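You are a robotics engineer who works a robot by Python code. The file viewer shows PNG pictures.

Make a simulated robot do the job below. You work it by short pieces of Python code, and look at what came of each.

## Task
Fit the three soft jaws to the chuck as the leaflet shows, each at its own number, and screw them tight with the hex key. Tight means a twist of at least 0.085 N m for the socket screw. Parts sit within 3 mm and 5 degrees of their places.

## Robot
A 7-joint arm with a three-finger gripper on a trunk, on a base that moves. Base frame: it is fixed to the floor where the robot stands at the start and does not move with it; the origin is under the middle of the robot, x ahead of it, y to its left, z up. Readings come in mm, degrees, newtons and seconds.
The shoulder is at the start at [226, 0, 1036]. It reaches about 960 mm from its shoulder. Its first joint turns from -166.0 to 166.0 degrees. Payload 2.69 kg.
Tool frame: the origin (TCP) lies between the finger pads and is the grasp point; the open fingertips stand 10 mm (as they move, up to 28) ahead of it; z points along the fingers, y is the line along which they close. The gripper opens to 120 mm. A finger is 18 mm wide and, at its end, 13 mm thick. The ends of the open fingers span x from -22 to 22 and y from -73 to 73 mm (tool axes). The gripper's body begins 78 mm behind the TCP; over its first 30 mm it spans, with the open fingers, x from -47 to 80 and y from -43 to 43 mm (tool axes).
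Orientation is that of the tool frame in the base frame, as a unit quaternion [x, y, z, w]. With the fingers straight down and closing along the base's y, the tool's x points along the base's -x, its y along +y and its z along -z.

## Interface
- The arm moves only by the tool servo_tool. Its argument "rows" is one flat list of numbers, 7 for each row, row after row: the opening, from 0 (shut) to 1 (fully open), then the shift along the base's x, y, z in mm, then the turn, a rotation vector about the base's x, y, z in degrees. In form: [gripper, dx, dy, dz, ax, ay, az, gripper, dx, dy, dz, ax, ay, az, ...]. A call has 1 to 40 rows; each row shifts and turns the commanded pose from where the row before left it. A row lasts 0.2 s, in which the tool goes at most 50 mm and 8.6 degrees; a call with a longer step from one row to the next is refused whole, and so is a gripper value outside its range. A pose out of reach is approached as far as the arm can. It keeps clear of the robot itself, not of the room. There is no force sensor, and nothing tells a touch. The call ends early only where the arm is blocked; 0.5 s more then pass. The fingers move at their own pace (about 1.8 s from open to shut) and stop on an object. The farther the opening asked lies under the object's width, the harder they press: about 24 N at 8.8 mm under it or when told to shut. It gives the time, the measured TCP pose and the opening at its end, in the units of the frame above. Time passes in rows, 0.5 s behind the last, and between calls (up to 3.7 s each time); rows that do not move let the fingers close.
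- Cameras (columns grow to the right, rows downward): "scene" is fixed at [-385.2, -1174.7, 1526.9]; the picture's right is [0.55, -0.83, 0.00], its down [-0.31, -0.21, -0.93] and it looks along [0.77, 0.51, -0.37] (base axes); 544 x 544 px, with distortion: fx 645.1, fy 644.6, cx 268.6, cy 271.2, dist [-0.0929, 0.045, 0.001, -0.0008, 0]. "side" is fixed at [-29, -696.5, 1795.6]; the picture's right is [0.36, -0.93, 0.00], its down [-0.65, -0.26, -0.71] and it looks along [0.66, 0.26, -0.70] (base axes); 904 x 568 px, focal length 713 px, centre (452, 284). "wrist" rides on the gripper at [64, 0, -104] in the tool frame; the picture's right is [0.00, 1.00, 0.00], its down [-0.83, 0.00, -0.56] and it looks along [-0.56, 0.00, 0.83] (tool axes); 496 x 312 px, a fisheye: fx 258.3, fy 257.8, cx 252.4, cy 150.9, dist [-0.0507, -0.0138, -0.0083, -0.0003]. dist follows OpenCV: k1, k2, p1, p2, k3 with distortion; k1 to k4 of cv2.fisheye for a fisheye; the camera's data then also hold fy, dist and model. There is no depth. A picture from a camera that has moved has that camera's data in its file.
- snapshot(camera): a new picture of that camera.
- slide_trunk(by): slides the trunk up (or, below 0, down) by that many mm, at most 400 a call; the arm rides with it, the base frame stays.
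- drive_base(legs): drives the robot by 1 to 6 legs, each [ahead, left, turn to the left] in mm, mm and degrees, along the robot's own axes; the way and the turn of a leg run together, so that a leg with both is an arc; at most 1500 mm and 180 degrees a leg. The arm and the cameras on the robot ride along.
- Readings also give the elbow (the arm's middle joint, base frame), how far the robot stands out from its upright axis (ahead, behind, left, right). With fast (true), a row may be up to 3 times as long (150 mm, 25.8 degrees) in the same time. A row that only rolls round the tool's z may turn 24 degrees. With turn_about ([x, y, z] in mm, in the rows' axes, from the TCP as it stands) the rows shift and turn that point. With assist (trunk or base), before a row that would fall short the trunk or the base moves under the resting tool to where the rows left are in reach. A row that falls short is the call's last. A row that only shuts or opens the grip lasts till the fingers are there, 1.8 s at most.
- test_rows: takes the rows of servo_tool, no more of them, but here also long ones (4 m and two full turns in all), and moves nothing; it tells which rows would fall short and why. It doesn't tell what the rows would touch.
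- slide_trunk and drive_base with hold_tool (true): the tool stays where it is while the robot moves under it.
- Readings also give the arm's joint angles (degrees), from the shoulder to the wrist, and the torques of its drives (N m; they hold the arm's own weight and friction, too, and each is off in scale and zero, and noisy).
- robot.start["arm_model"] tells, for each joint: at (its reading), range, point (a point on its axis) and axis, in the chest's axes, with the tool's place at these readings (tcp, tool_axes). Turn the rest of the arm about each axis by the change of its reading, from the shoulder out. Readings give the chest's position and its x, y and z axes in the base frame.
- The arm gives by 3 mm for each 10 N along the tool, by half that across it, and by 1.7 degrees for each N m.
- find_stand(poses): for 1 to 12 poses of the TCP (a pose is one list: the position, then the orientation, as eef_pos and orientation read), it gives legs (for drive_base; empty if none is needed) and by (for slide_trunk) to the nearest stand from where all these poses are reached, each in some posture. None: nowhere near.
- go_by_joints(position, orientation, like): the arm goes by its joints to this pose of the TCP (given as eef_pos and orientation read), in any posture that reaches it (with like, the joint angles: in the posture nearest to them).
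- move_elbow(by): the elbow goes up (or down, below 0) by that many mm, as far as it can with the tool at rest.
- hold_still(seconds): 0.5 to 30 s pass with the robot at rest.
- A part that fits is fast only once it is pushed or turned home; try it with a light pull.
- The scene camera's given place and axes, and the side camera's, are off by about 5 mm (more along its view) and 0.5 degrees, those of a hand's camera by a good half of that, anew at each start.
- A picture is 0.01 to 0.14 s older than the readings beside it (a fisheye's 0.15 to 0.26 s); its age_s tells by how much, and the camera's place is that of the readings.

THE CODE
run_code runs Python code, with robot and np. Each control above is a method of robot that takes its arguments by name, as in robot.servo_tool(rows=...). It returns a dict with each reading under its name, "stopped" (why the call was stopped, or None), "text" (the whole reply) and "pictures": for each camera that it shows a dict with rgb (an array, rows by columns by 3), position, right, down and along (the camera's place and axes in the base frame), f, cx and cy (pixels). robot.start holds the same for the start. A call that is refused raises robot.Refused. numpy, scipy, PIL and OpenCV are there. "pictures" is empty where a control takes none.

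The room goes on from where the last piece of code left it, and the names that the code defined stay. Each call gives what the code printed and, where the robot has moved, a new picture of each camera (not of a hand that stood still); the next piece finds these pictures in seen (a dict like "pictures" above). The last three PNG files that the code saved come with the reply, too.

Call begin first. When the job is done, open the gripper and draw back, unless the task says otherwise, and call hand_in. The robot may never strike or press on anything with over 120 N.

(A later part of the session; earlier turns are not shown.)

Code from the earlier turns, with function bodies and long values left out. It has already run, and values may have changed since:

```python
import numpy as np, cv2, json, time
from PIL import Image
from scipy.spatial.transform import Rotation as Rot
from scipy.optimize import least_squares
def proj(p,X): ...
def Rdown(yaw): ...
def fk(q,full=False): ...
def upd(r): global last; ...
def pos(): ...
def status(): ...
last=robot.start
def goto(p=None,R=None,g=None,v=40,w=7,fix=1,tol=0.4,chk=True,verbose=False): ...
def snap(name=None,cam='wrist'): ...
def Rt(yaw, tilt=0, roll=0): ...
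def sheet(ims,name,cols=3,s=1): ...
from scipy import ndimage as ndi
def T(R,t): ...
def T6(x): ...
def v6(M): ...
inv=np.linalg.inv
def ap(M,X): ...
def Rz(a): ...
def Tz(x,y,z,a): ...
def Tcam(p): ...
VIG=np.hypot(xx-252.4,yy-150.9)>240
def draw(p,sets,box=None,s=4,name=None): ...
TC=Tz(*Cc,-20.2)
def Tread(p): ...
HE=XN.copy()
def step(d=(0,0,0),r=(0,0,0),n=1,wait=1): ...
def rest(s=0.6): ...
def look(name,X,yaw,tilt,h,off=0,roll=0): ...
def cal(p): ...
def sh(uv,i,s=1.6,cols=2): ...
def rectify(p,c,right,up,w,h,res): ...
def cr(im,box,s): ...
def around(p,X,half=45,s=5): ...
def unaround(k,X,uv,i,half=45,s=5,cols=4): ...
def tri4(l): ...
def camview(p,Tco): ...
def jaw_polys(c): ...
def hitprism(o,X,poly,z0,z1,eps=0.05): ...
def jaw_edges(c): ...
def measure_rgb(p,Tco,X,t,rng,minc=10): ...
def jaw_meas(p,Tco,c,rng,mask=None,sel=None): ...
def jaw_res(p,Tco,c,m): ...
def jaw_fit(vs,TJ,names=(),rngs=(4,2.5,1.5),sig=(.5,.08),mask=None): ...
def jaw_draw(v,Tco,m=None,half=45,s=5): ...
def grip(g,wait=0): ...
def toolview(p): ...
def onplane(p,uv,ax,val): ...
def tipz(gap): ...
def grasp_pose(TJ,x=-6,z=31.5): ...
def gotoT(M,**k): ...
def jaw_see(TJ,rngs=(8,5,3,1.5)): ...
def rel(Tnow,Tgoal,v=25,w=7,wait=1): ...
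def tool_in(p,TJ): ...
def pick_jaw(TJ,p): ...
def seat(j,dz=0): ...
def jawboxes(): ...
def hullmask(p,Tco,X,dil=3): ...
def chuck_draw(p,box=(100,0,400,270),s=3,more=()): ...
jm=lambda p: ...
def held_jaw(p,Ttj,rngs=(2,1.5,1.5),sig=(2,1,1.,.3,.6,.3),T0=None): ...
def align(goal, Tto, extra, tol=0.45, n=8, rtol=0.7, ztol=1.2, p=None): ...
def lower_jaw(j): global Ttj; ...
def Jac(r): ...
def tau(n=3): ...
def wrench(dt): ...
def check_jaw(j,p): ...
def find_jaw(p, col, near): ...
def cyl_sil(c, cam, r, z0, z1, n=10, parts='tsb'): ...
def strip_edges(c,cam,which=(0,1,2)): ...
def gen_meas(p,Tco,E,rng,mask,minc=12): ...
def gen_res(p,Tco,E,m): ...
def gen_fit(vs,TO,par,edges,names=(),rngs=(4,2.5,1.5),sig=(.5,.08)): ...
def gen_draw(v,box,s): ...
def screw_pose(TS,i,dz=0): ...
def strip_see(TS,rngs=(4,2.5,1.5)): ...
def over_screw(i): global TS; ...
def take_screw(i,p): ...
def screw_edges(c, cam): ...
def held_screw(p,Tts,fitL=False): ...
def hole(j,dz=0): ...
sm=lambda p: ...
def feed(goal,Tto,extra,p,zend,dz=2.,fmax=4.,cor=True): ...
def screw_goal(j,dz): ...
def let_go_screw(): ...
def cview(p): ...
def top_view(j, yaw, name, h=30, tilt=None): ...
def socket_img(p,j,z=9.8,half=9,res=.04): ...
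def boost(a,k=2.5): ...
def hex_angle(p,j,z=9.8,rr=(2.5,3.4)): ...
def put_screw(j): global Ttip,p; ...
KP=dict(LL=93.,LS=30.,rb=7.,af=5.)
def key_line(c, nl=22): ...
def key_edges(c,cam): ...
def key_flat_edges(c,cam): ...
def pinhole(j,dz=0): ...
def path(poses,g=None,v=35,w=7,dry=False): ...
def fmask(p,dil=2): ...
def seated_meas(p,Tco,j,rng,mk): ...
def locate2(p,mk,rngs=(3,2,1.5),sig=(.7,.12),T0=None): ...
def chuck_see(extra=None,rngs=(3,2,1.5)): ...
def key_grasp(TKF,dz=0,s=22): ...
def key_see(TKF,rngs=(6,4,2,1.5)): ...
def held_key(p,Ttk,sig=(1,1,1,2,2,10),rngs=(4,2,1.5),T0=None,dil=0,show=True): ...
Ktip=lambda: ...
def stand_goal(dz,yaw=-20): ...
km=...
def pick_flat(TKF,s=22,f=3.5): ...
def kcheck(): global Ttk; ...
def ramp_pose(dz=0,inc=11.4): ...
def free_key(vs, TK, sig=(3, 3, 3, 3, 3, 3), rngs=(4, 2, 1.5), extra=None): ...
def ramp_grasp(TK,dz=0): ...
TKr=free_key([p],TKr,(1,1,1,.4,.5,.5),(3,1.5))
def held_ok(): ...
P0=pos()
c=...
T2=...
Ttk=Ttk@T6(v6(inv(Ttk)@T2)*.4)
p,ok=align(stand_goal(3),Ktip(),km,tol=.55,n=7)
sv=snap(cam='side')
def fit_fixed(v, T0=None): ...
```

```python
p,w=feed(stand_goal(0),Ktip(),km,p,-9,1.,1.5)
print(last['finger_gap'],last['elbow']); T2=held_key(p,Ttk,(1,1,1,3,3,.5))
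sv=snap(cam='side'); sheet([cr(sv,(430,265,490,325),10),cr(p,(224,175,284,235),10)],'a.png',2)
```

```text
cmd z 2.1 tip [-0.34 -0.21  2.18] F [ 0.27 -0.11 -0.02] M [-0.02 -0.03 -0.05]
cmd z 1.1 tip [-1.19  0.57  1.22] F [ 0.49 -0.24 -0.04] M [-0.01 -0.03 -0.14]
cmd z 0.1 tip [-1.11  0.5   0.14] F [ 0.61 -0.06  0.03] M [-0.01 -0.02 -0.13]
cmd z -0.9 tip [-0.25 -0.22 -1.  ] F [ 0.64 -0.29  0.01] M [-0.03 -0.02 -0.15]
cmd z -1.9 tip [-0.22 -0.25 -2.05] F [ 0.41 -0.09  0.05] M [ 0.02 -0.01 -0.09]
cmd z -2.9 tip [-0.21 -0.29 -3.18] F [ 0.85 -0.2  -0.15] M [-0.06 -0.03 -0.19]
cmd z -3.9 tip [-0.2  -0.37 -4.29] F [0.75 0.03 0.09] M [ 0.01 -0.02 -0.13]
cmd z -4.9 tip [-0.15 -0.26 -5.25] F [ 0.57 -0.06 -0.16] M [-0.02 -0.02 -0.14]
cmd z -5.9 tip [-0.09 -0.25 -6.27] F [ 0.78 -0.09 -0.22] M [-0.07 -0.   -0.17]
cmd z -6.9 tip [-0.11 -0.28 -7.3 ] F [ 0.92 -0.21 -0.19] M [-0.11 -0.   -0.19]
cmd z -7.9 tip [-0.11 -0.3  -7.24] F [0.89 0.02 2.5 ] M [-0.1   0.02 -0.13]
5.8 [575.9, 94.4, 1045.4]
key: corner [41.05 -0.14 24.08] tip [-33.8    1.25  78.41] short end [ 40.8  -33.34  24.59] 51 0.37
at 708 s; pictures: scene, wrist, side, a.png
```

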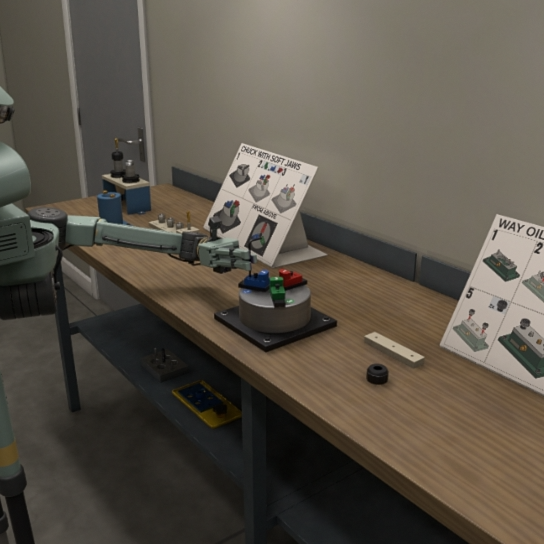

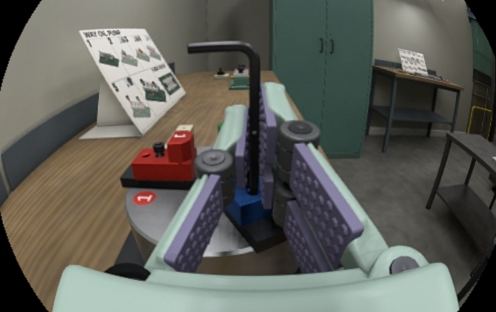

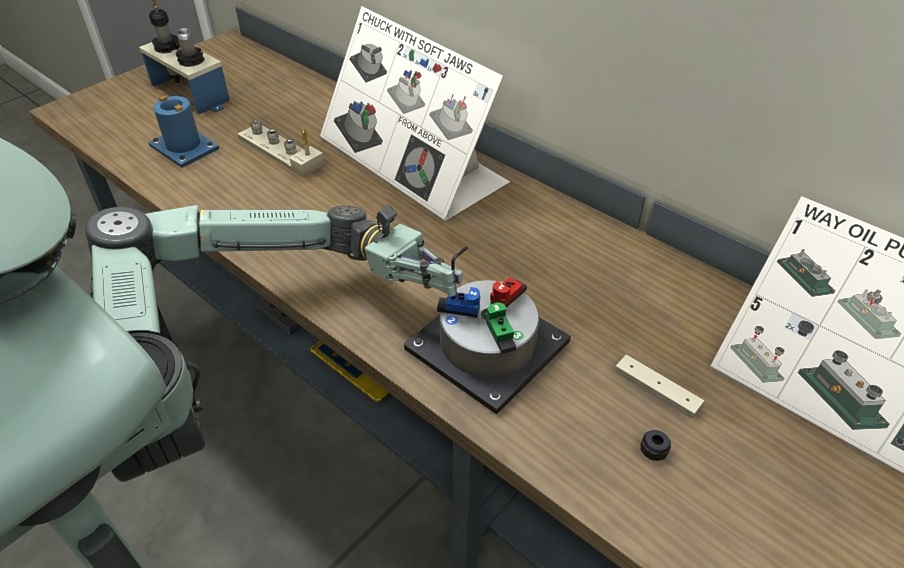

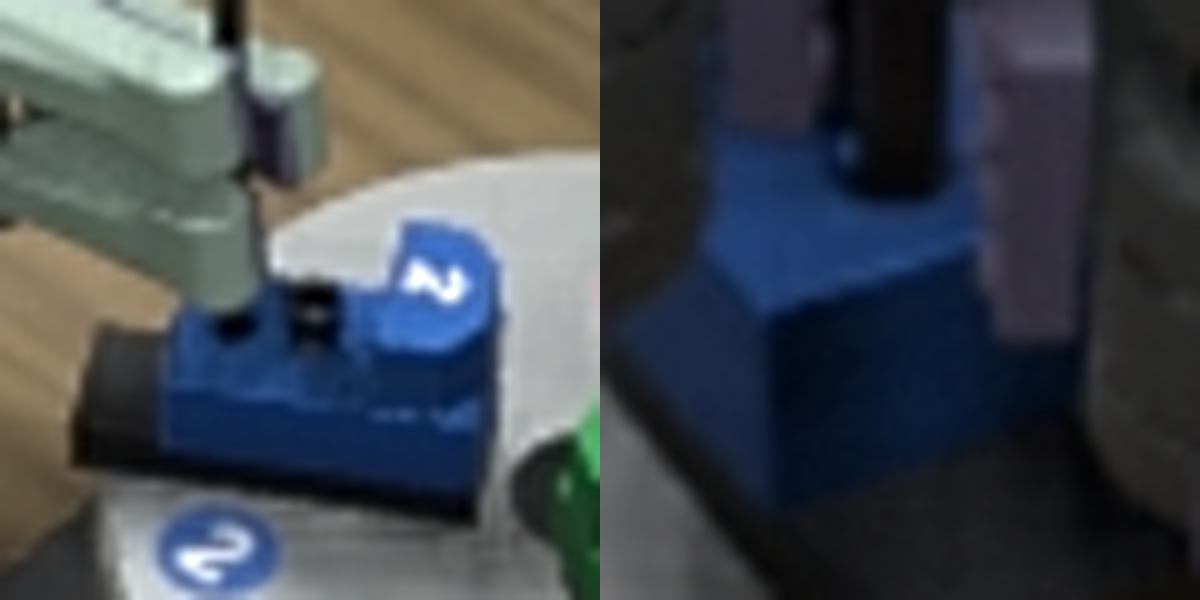

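```python
TKs=p['Tt']@Ttk; STAND_T=p['Tt'].copy()
L=[]
for g in (9.5,13.5,17.5):
    grip(g/120); rest(); L.append(snap()); L[-1]['sv']=snap(cam='side')
sheet([np.vstack([cr(x,(150,20,310,220),3),cr(x['sv'],(420,230,500,320),6)]) for x in L],'a.png',3)
```

```text
at 712 s; pictures: scene, wrist, side, a.png
```

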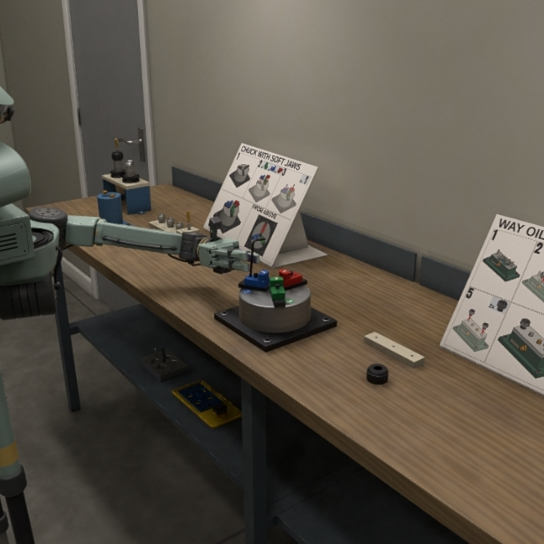

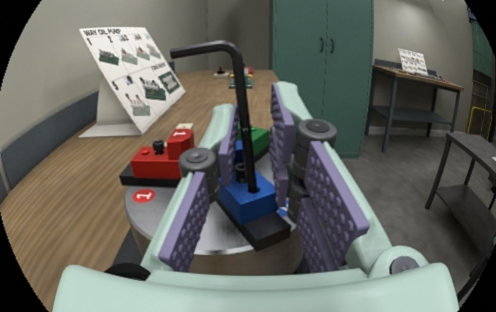

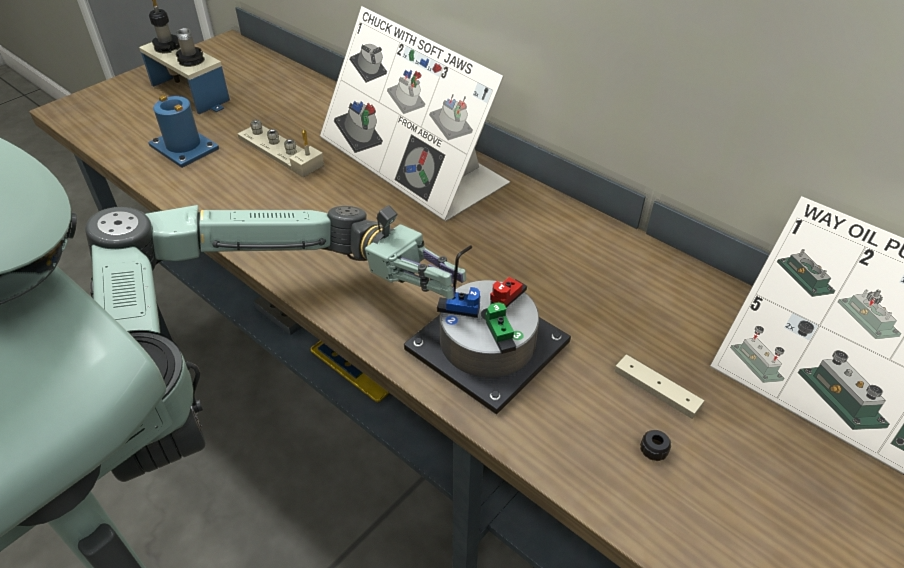

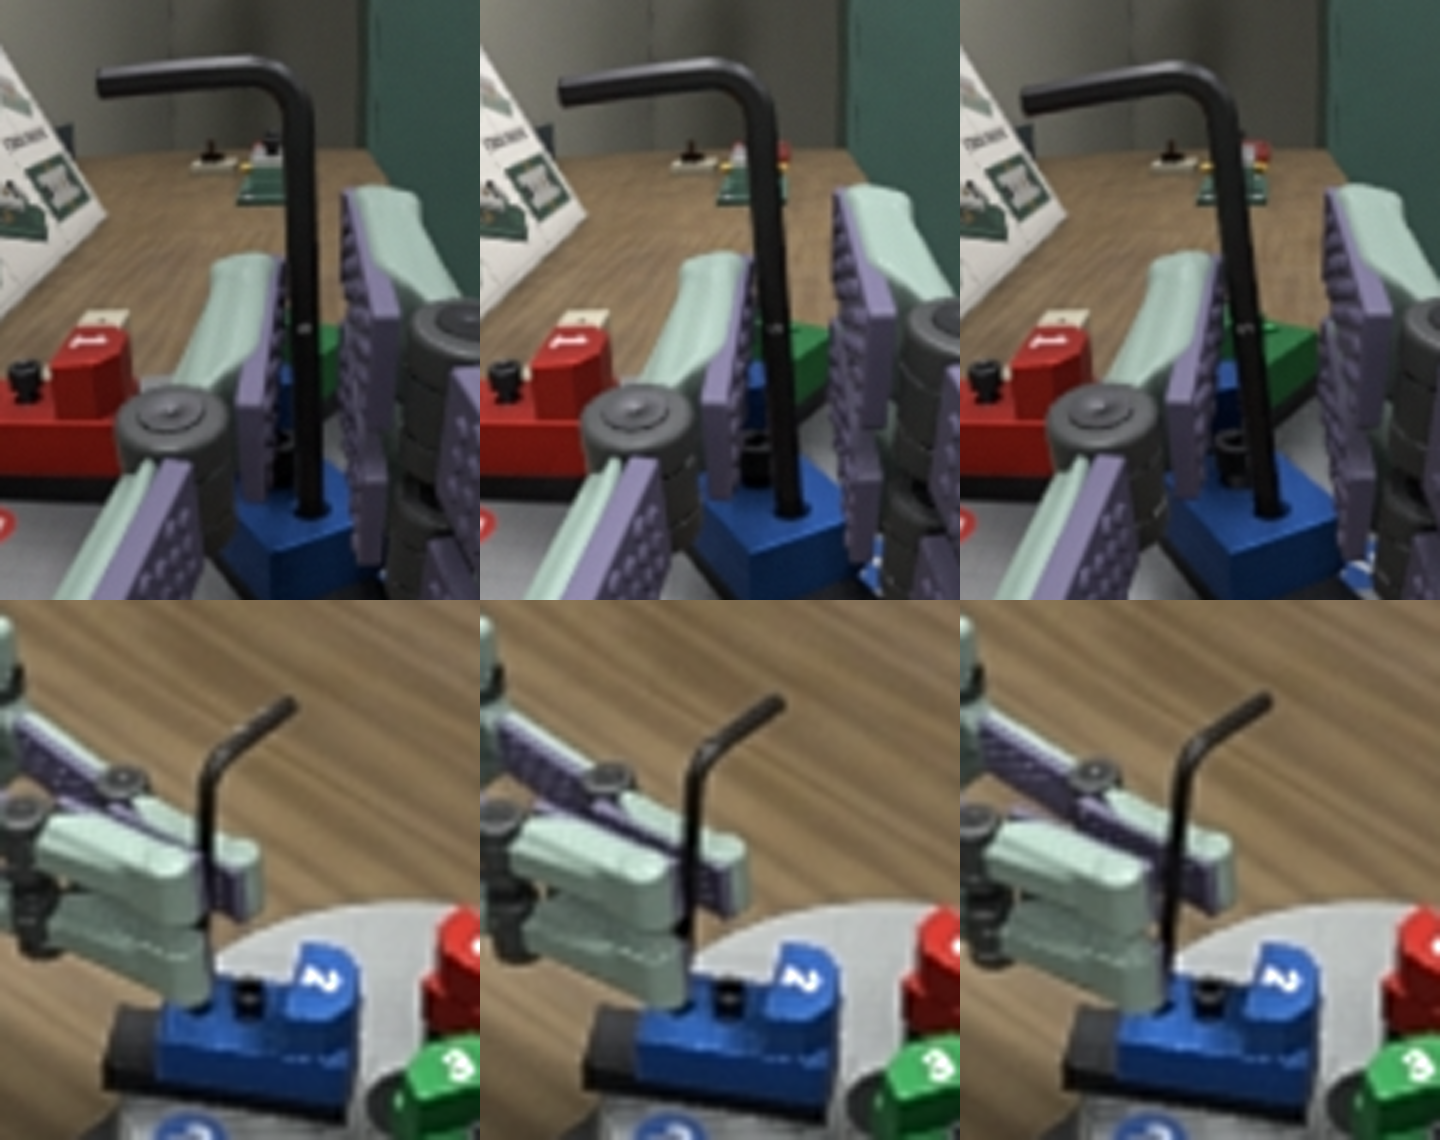

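```python
def lean(p):
    # column of the long leg in the rows near its top, as a plain measure of the lean
    g=p['rgb'].astype(float).sum(2)[80:90,190:275].mean(0); return round(190+float(np.argmin(ndi.gaussian_filter1d(g,2))),1)
print([lean(x) for x in L]); L2=[]; prev=lean(L[-1])
for g in (21.5,25.5,29.5,33.5,37.5):
    grip(g/120); rest(); x=snap(); x['sv']=snap(cam='side'); L2.append(x); c=lean(x); print(g,c)
    if abs(c-prev)<1.5: break
    prev=c
sheet([np.vstack([cr(x,(130,20,290,220),3),cr(x['sv'],(420,230,500,320),6)]) for x in L2[-3:]],'a.png',3)
```

```text
[250.0, 245.0, 241.0]
21.5 236.0
25.5 231.0
29.5 226.0
33.5 224.0
37.5 223.0
at 718 s; pictures: scene, wrist, side, a.png
```

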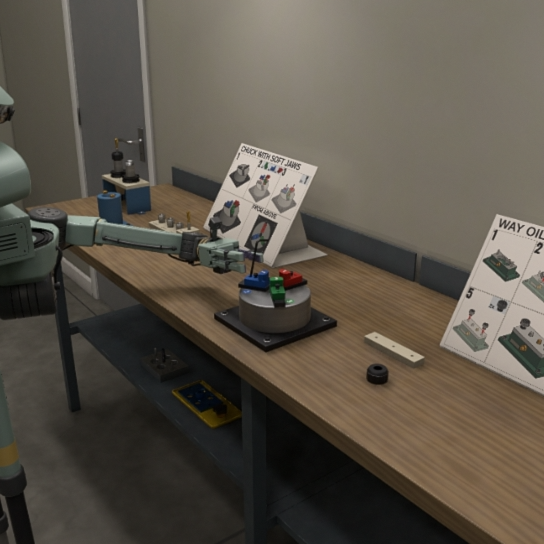

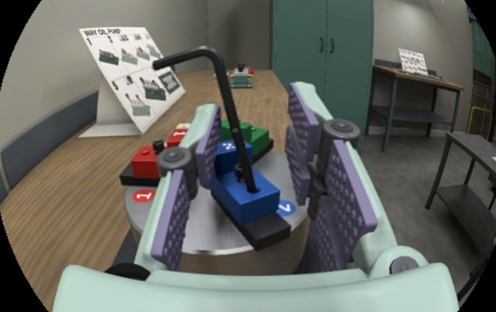

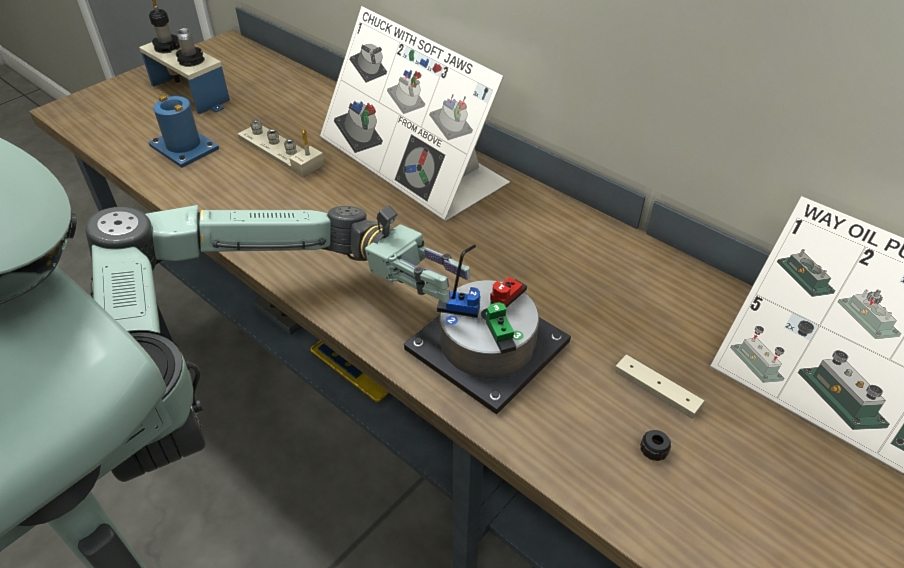

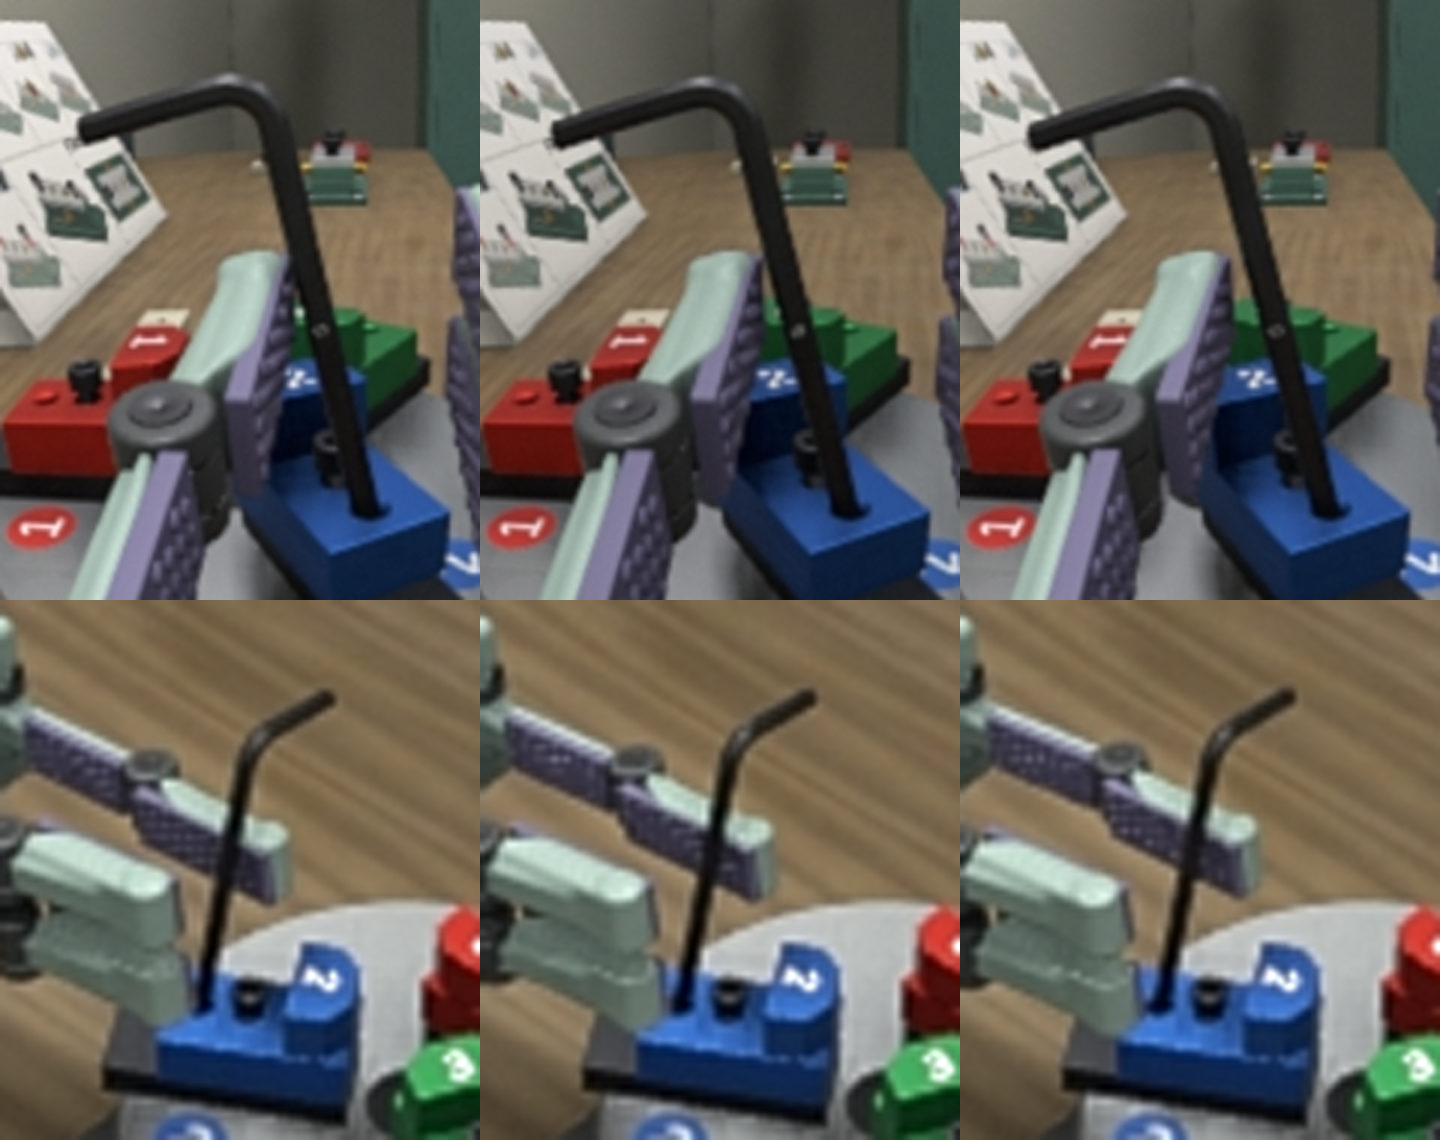

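```python
grip(0.6); rest(3); a=chuck_see(); print(lean(a))
TKs=Tz(*pinhole(1,-7.3)[:3,3],-20)@T(Rot.from_euler('y',13,degrees=True),[-1,0,0])@Tz(0,0,KP['LL'],0)
TKs=free_key([a],TKs,(1.5,1.5,1.5,3,3,8),(6,4,2))
back=Rz(70).apply([1,0,0])
step(back*45+[0,0,10],n=5); b=chuck_see(); print(b['q'])
goto(pos()+back*30+[0,0,70],Rt(70,70),fix=0,v=20,w=5); c=chuck_see(); print(c['q']); status()
TKs=free_key([a,b,c],TKs,(1.5,1.5,1.5,3,3,8),(4,2,1.5)); print(TKs)
sheet([gen_draw(x,(130,20,330,270),3) for x in (a,b,c)],'a.png',3)
```

```text
222.0
key in chuck frame [[-9.0, 47.7, 108.2], [-29.5, 41.7, 18.2], [23.0, 52.6, 100.6]] [57] 0.18
(60, 154, 0.224)
(138, 203, 0.267)
t 726.3 pos [749.5, -326.9, 1102.5] q [-0.469, 0.672, -0.328, -0.47] gap 72.0 
 J [-75.2, 113.9, 89.3, 97.1, -3.1, 69.5, 84.7] tau [-1.32, 13.87, -8.87, -3.95, -1.56, -0.21, 0.07] elbow [532.4, 93.5, 1185.4] base [109.1, -81.6, -19.8]
key in chuck frame [[-9.5, 50.3, 108.1], [-29.4, 42.1, 18.2], [22.8, 52.9, 100.7]] [58, 51, 61] 0.33
[[   0.94    0.25    0.23  735.24]
 [  -0.26    0.96    0.01 -422.5 ]
 [  -0.22   -0.07    0.97 1066.16]
 [   0.      0.      0.      1.  ]]
at 726 s; pictures: scene, wrist, side, a.png
```

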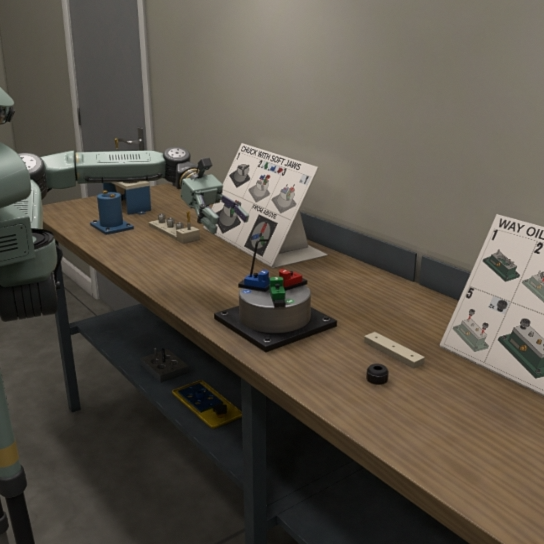

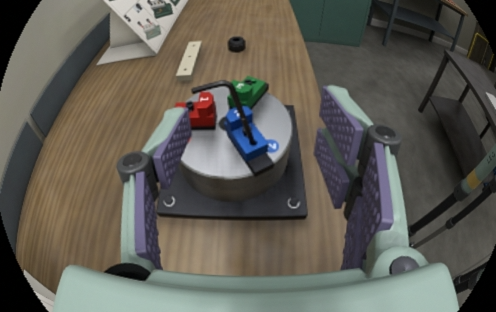

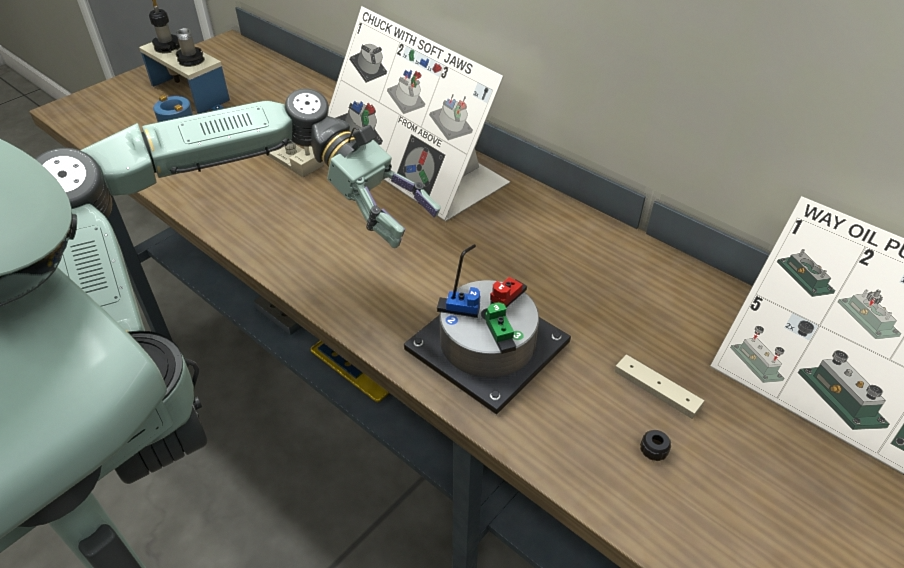

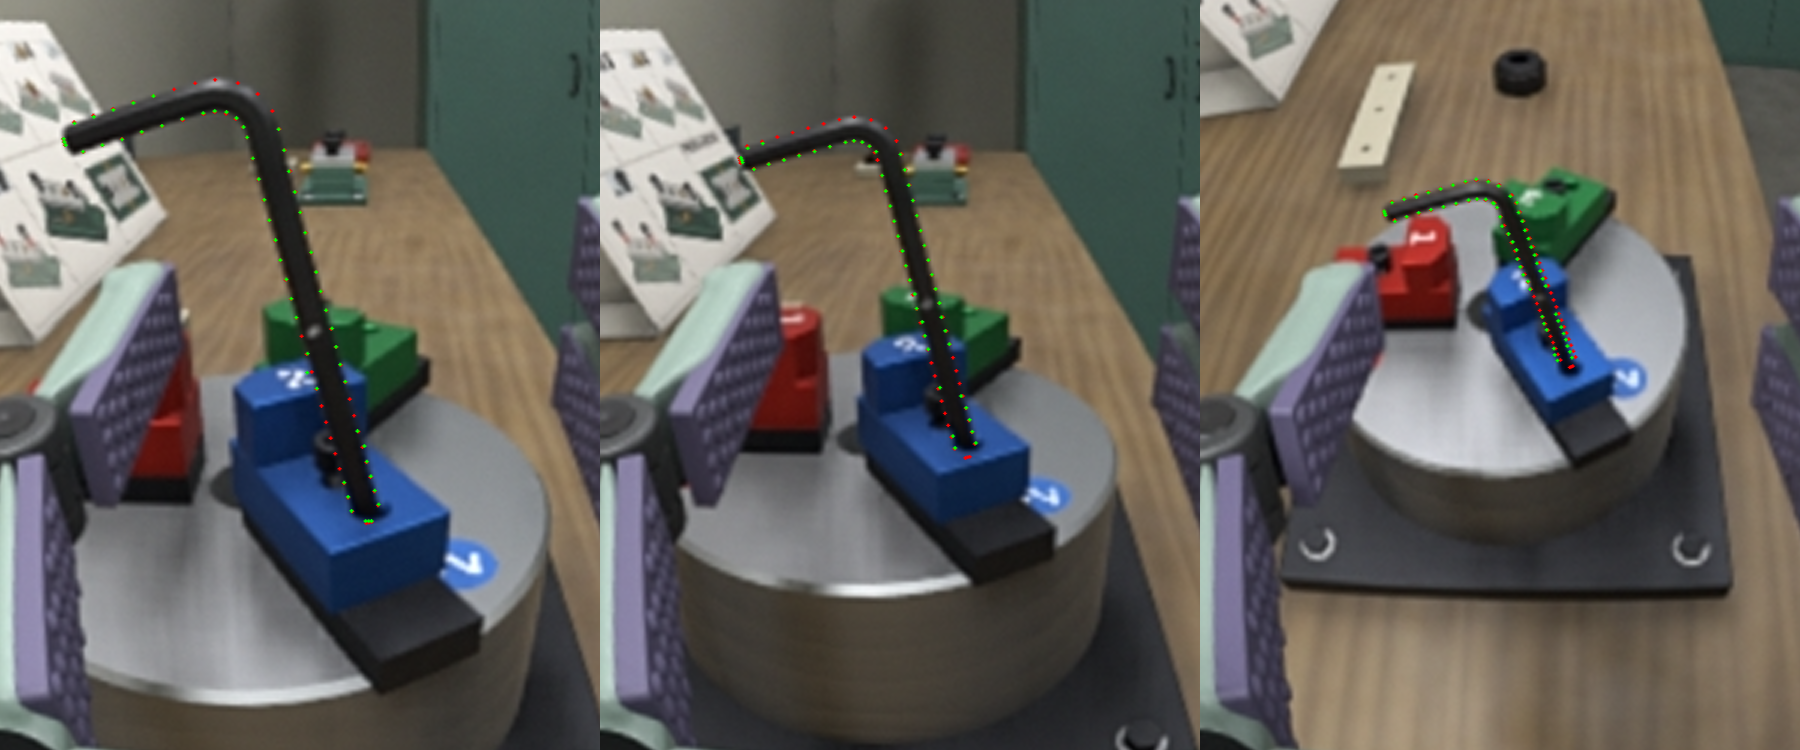

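```python
def stand_key(vs,TK,rngs=(5,3,1.5),j=1):
    Tc=[inv(v['Tt']@HE) for v in vs]; piv=pinhole(j,-3.6)[:3,3]
    for rng in rngs:
        Es=[key_edges(KP,inv(c@TK)[:3,3]) for c in Tc]; ms=[]
        for v,c,E in zip(vs,Tc,Es):
            m=gen_meas(v,c@TK,E,rng,fmask(v,1)|VIG,6); X=np.vstack([e[0] for e in E]); m[2]&=X[:,2]>-KP['LL']+14; ms.append(m)
        s=least_squares(lambda x:np.concatenate([gen_res(v,c@TK@T6(x),E,m) for v,c,E,m in zip(vs,Tc,Es,ms)]+[np.tile((ap(TK@T6(x),[0,0,-KP['LL']+3.6])-piv)/.4*.35,6),x*.01]),np.zeros(6),loss='soft_l1',f_scale=.35); TK=TK@T6(s.x)
    for v,c,E,m in zip(vs,Tc,Es,ms): v['Tjo']=c@TK; v['E']=E; v['m']=m
    print('key: corner, tip, short end',ap(inv(TC),ap(TK,[[0,0,0],[0,0,-KP['LL']],[KP['LS'],0,0]])).round(1).tolist(),[int(m[2].sum()) for m in ms],round(np.median(abs(s.fun))*1.48,2)); return TK
TKs=Tz(*pinhole(1,-7.3)[:3,3],-20)@T(Rot.from_euler('y',13,degrees=True),[-1,0,0])@Tz(0,0,KP['LL'],0)
TKs=stand_key([b,c],TKs); KV=[b,c]
XK,ZKK=7.0,0.0
def top_grasp(TK,dz=0): return TK@T(Rdown(0),[XK,0,ZKK+dz])
def ik_feas(M,base,n=24):
    # best margin to the joint limits over the elbow's circle (elbow on the left), for a base pose (x,y,heading)
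    Cc_=Tz(base[0],base[1],0,base[2])@Tz(126,0,1035,0); Mc=inv(Cc_)@M; best=(-99,None)
    for j3 in np.linspace(10,110,n):
        def f(x):
            q=np.insert(x,2,j3); p_,R_=fk(q); return np.r_[(p_-Mc[:3,3]),200*Rot.from_matrix(R_@Mc[:3,:3].T).as_rotvec()]
        s=least_squares(f,[-45,110,100,55,105,100],max_nfev=30)
        if s.cost<1:
            q=np.insert(s.x,2,j3); mg=min(124-q[1],115-abs(q[5]),147-q[3])
            if mg>best[0]: best=(round(mg,1),q.round(0))
    return best
for base in [(109,-82,-20),(220,-120,-20),(286,-144,-20),(320,-50,-20)]:
    print(base,[ik_feas(top_grasp(TKs,dz),base,12) for dz in (0,45)])
```

```text
key: corner, tip, short end [[-9.5, 50.2, 108.2], [-30.8, 51.6, 18.2], [22.8, 52.7, 100.6]] [43, 53] 0.21
(109, -82, -20) [(np.float64(3.6), array([-31., 117.,  83.,  77.,  55., 111., 123.])), (np.float64(-1.5), array([-28., 120.,  83.,  68.,  54., 117., 126.]))]
(220, -120, -20) [(np.float64(3.3), array([-45., 121.,  74., 102.,  44., 104., 110.])), (np.float64(-1.2), array([-44., 125.,  74.,  95.,  41., 108., 114.]))]
(286, -144, -20) [(np.float64(6.1), array([-50., 118.,  65., 114.,  41., 103., 100.])), (np.float64(-0.7), array([-51., 125.,  65., 107.,  36., 105., 105.]))]
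(320, -50, -20) [(np.float64(7.6), array([-28., 111.,  65., 107.,  48., 107.,  84.])), (np.float64(5.5), array([-28., 117.,  65., 100.,  44., 110.,  88.]))]
at 726 s; pictures: none, as the robot has not moved
```

```python
path([([790,-270,1110],Rt(70,35)),([800,-280,1110],Rt(70,0))],v=25)
bx,by,bh=last['robot x, y, heading']; d=Rz(-bh).apply([310-bx,-60-by,0]); print(d)
r=upd(robot.drive_base(legs=[[float(d[0]),float(d[1]),0]],hold_tool=True)); status()
goto([790,-310,1125],Rt(10,0),fix=0); status()
M=top_grasp(TKs,50)
if gotoT(M,fix=0,v=20):
    p=chuck_see(lambda p:hullmask(p,inv(Tread(p)@HE)@TKs,key_line(KP)[0],7)); print(p['q']); status()
    TKs=stand_key(KV+[p],TKs,(4,2,1.5))
    Image.fromarray(gen_draw(p,(170,0,330,170),6)).save('a.png')
```

```text
[181.71  88.38   0.  ]
t 732.5 pos [796.2, -280.5, 1109.3] q [-0.572, 0.82, -0.002, -0.001] gap 72.0 
 J [-66.9, 124.0, 61.6, 108.6, 48.1, 101.0, 35.5] tau [-0.93, 10.76, -6.57, -5.92, -0.11, 0.0, 0.06] elbow [678.1, 43.7, 1252.5] base [243.1, -64.3, -19.8]
t 734.8 pos [789.6, -310.1, 1125.6] q [-0.087, 0.996, 0.0, 0.001] gap 72.0 
 J [-52.7, 113.1, 55.0, 105.4, 55.6, 113.7, 82.6] tau [-0.81, 12.46, -7.31, -4.26, -0.07, 0.01, 0.1] elbow [746.0, 11.1, 1198.3] base [243.2, -64.3, -19.8]
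(221, 124, 0.214)
t 737.4 pos [751.8, -429.4, 1113.6] q [0.137, 0.984, 0.031, -0.113] gap 72.0 
 J [-29.5, 114.5, 66.5, 91.1, 49.4, 115.2, 98.7] tau [-1.26, 14.68, -7.7, -3.56, -0.37, 0.09, 0.06] elbow [779.5, -121.6, 1197.8] base [243.2, -64.3, -19.8]
key: corner, tip, short end [[-9.6, 50.6, 108.3], [-30.7, 51.5, 18.2], [22.7, 53.1, 100.7]] [45, 54, 61] 0.24
at 737 s; pictures: scene, wrist, side, a.png
```

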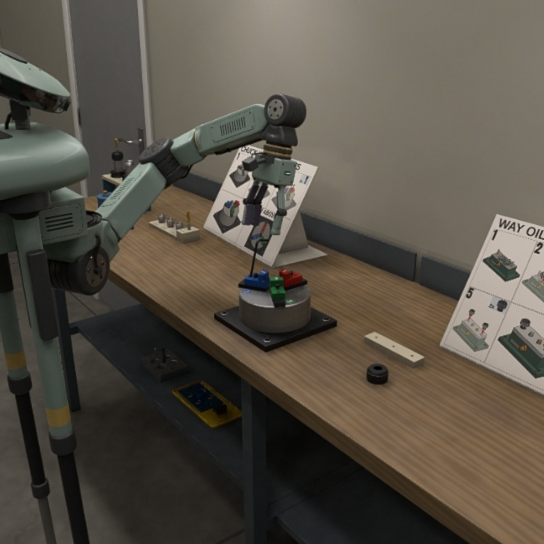

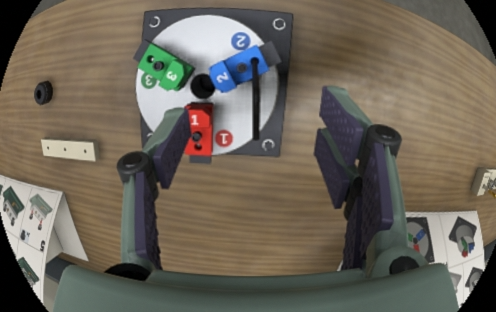

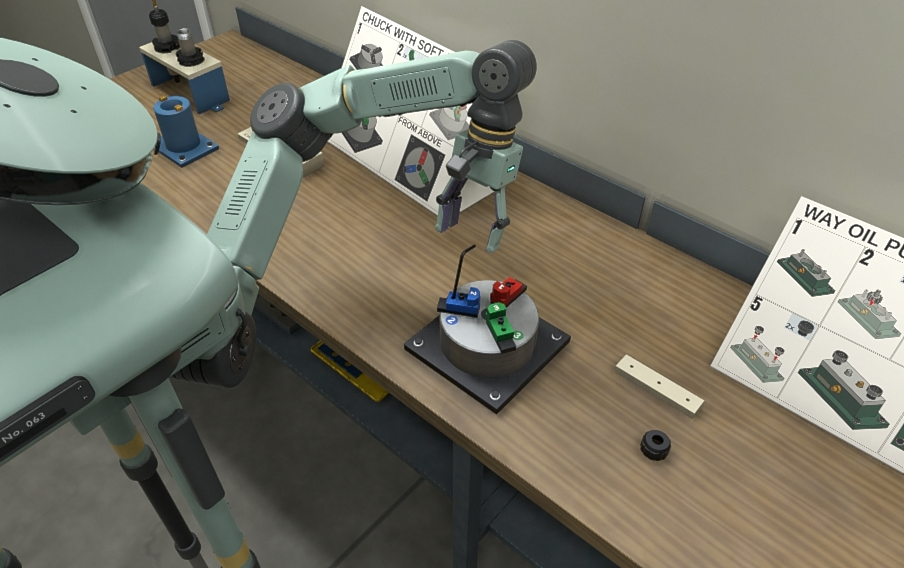

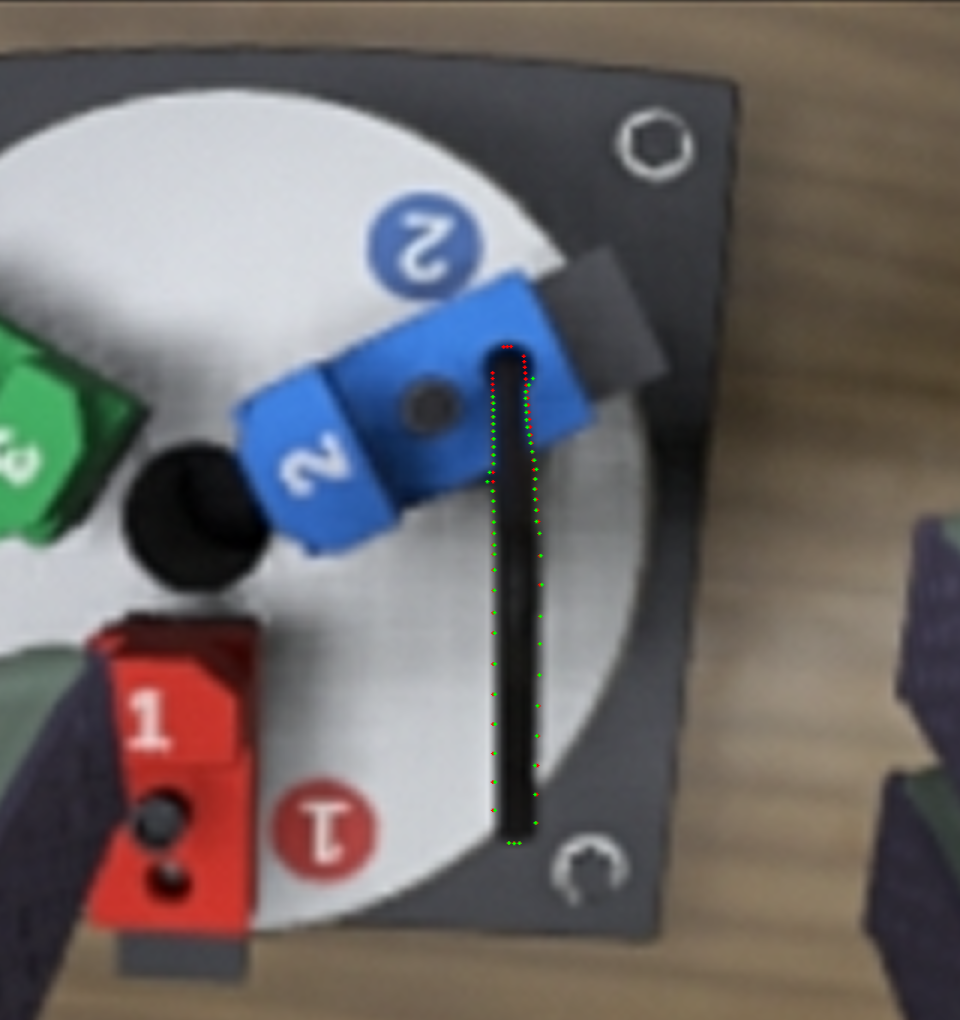

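```python
ZKK=-5.0; KV=KV+[p]
ksm=lambda p:hullmask(p,inv(Tread(p)@HE)@TKs,key_line(KP)[0],8)
grip(0.22)
rel(p['Tt'],top_grasp(TKs,15),v=8); p=chuck_see(ksm); print(v6(inv(top_grasp(TKs))@p['Tt']))
p,ok=align(top_grasp(TKs),np.eye(4),ksm,tol=.5,n=6,p=p); print(ok)
T2=stand_key([p],TKs,(2,1.5)); Ttk=inv(p['Tt'])@TKs; print('corner',Ttk[:3,3],'tip',ap(Ttk,[0,0,-KP['LL']]))
Image.fromarray(gen_draw(p,(190,40,320,210),5)).save('a.png')
```

```text
[  0.38   0.15 -14.47   0.14  -0.07  -0.11]
  e [  0.38   0.15 -14.47   0.14  -0.07  -0.11] (166, 123, 0.187)
  e [-0.2  -0.31 -0.51  0.18 -0.08 -0.1 ] (166, 130, 0.212)
True
key: corner, tip, short end [[-9.6, 50.9, 108.3], [-30.9, 51.5, 18.2], [22.6, 53.6, 100.7]] [58] 0.11
corner [ 7.19  0.3  -4.5 ] tip [ 7.32  0.59 87.99]
at 742 s; pictures: scene, wrist, side, a.png
```

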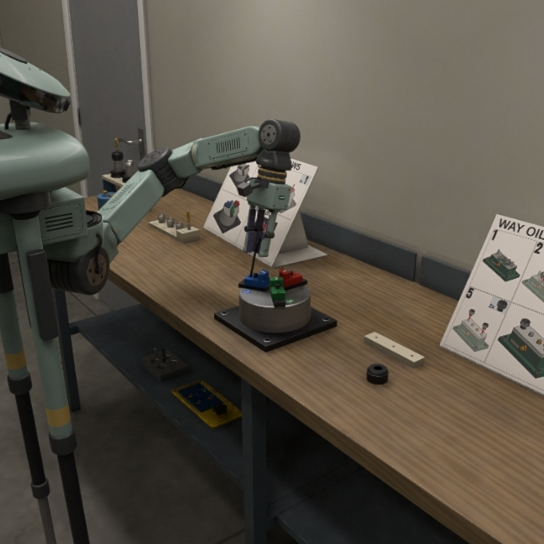

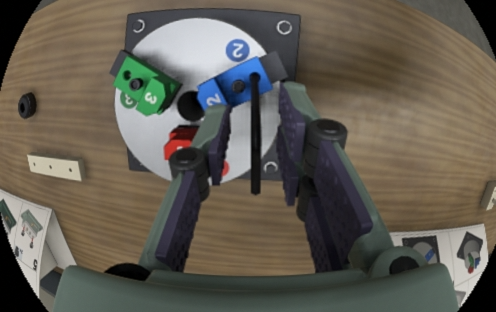

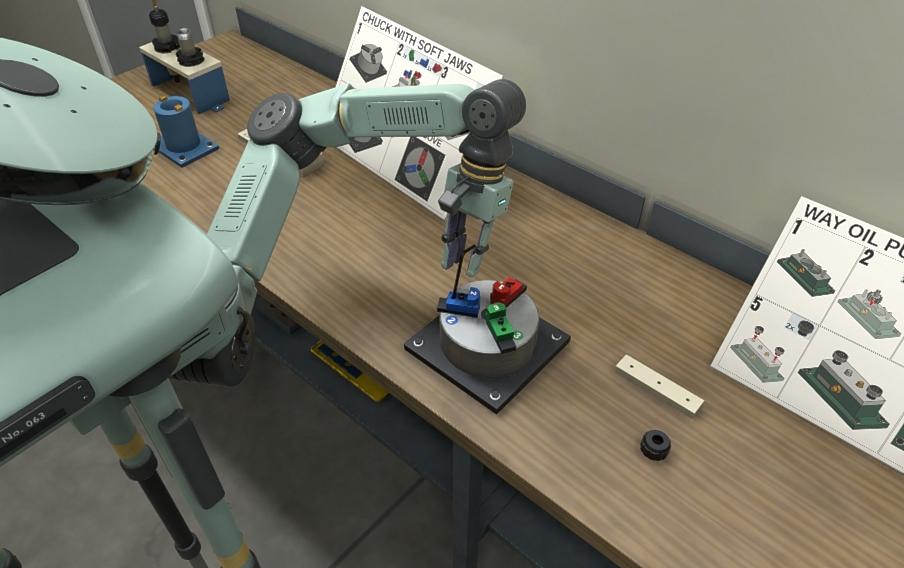

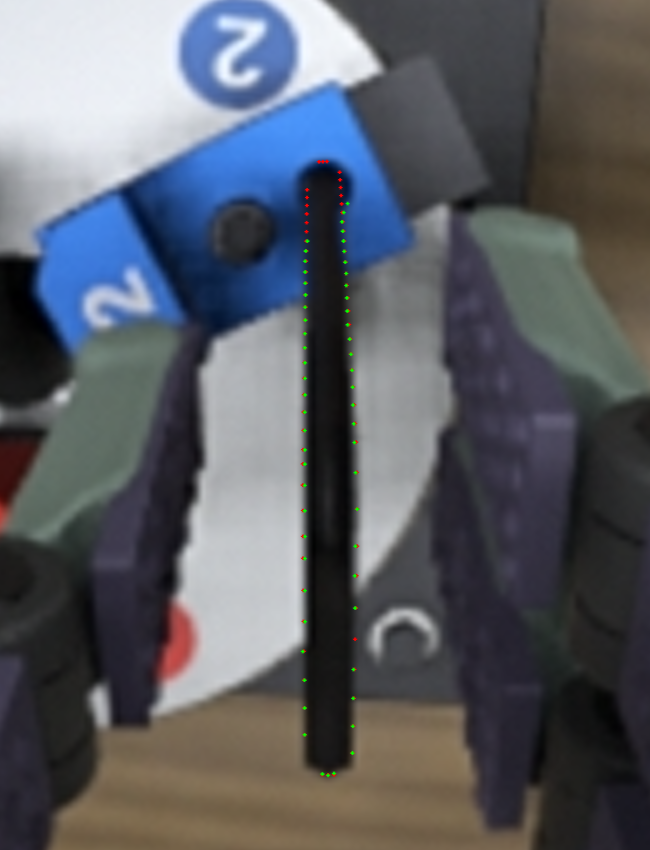

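```python
t0=tau(2)
grip(0.08,1); print('gap',grip(0.0,2)); p=chuck_see(km); print(wrench(tau(1)-t0))
Tpiv=Ttk@Tz(0,0,-KP['LL']+3.6,0); now=p['Tt']@Tpiv; yaw=np.degrees(np.arctan2(now[1,0],now[0,0]))
mid=Tz(*(now[:3,3]+[0,0,1.5]),yaw)@T(Rot.from_euler('y',5,degrees=True),[0,0,0])
rel(p['Tt'],mid@inv(Tpiv),v=3,w=2); rest(); print(wrench(tau(1)-t0),last['finger_gap'])
step((0,0,9),n=5); rest(); print(wrench(tau(1)-t0),last['finger_gap'])
step((0,0,20),n=4); p=chuck_see(km)
# over the bright face of the chuck, where the tip shows well
M=Tz(*ap(TC,[22,45,55]),yaw)@inv(Ktip()); rel(p['Tt'],M,v=10,w=3); p=chuck_see(km)
T2=held_key(p,Ttk,(.3,1,.3,2,1,1),dil=0); status()
sheet([gen_draw(p,(225,60,285,210),7),cr(snap(cam='side'),(450,225,510,375),7)],'a.png',2)
```

```text
gap 5.1
[-0.08  0.34 -0.22 -0.01 -0.   -0.01]
[-2.29  2.47 -0.5  -0.46 -0.35  0.02] 5.1
[-2.47  2.16 -0.54 -0.38 -0.43  0.01] 5.1
key: corner [ 7.17 -0.6  -4.3 ] tip [ 6.66  0.13 88.19] short end [-26.02   0.24  -4.49] 45 0.24
t 754.7 pos [769.8, -438.6, 1100.2] q [0.138, 0.99, -0.002, 0.002] gap 5.1 
 J [-32.6, 115.2, 64.5, 98.3, 59.9, 108.7, 99.3] tau [-1.22, 13.67, -7.73, -4.05, -0.04, -0.05, 0.09] elbow [778.0, -100.6, 1203.5] base [243.2, -64.3, -19.8]
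at 755 s; pictures: scene, wrist, side, a.png
```

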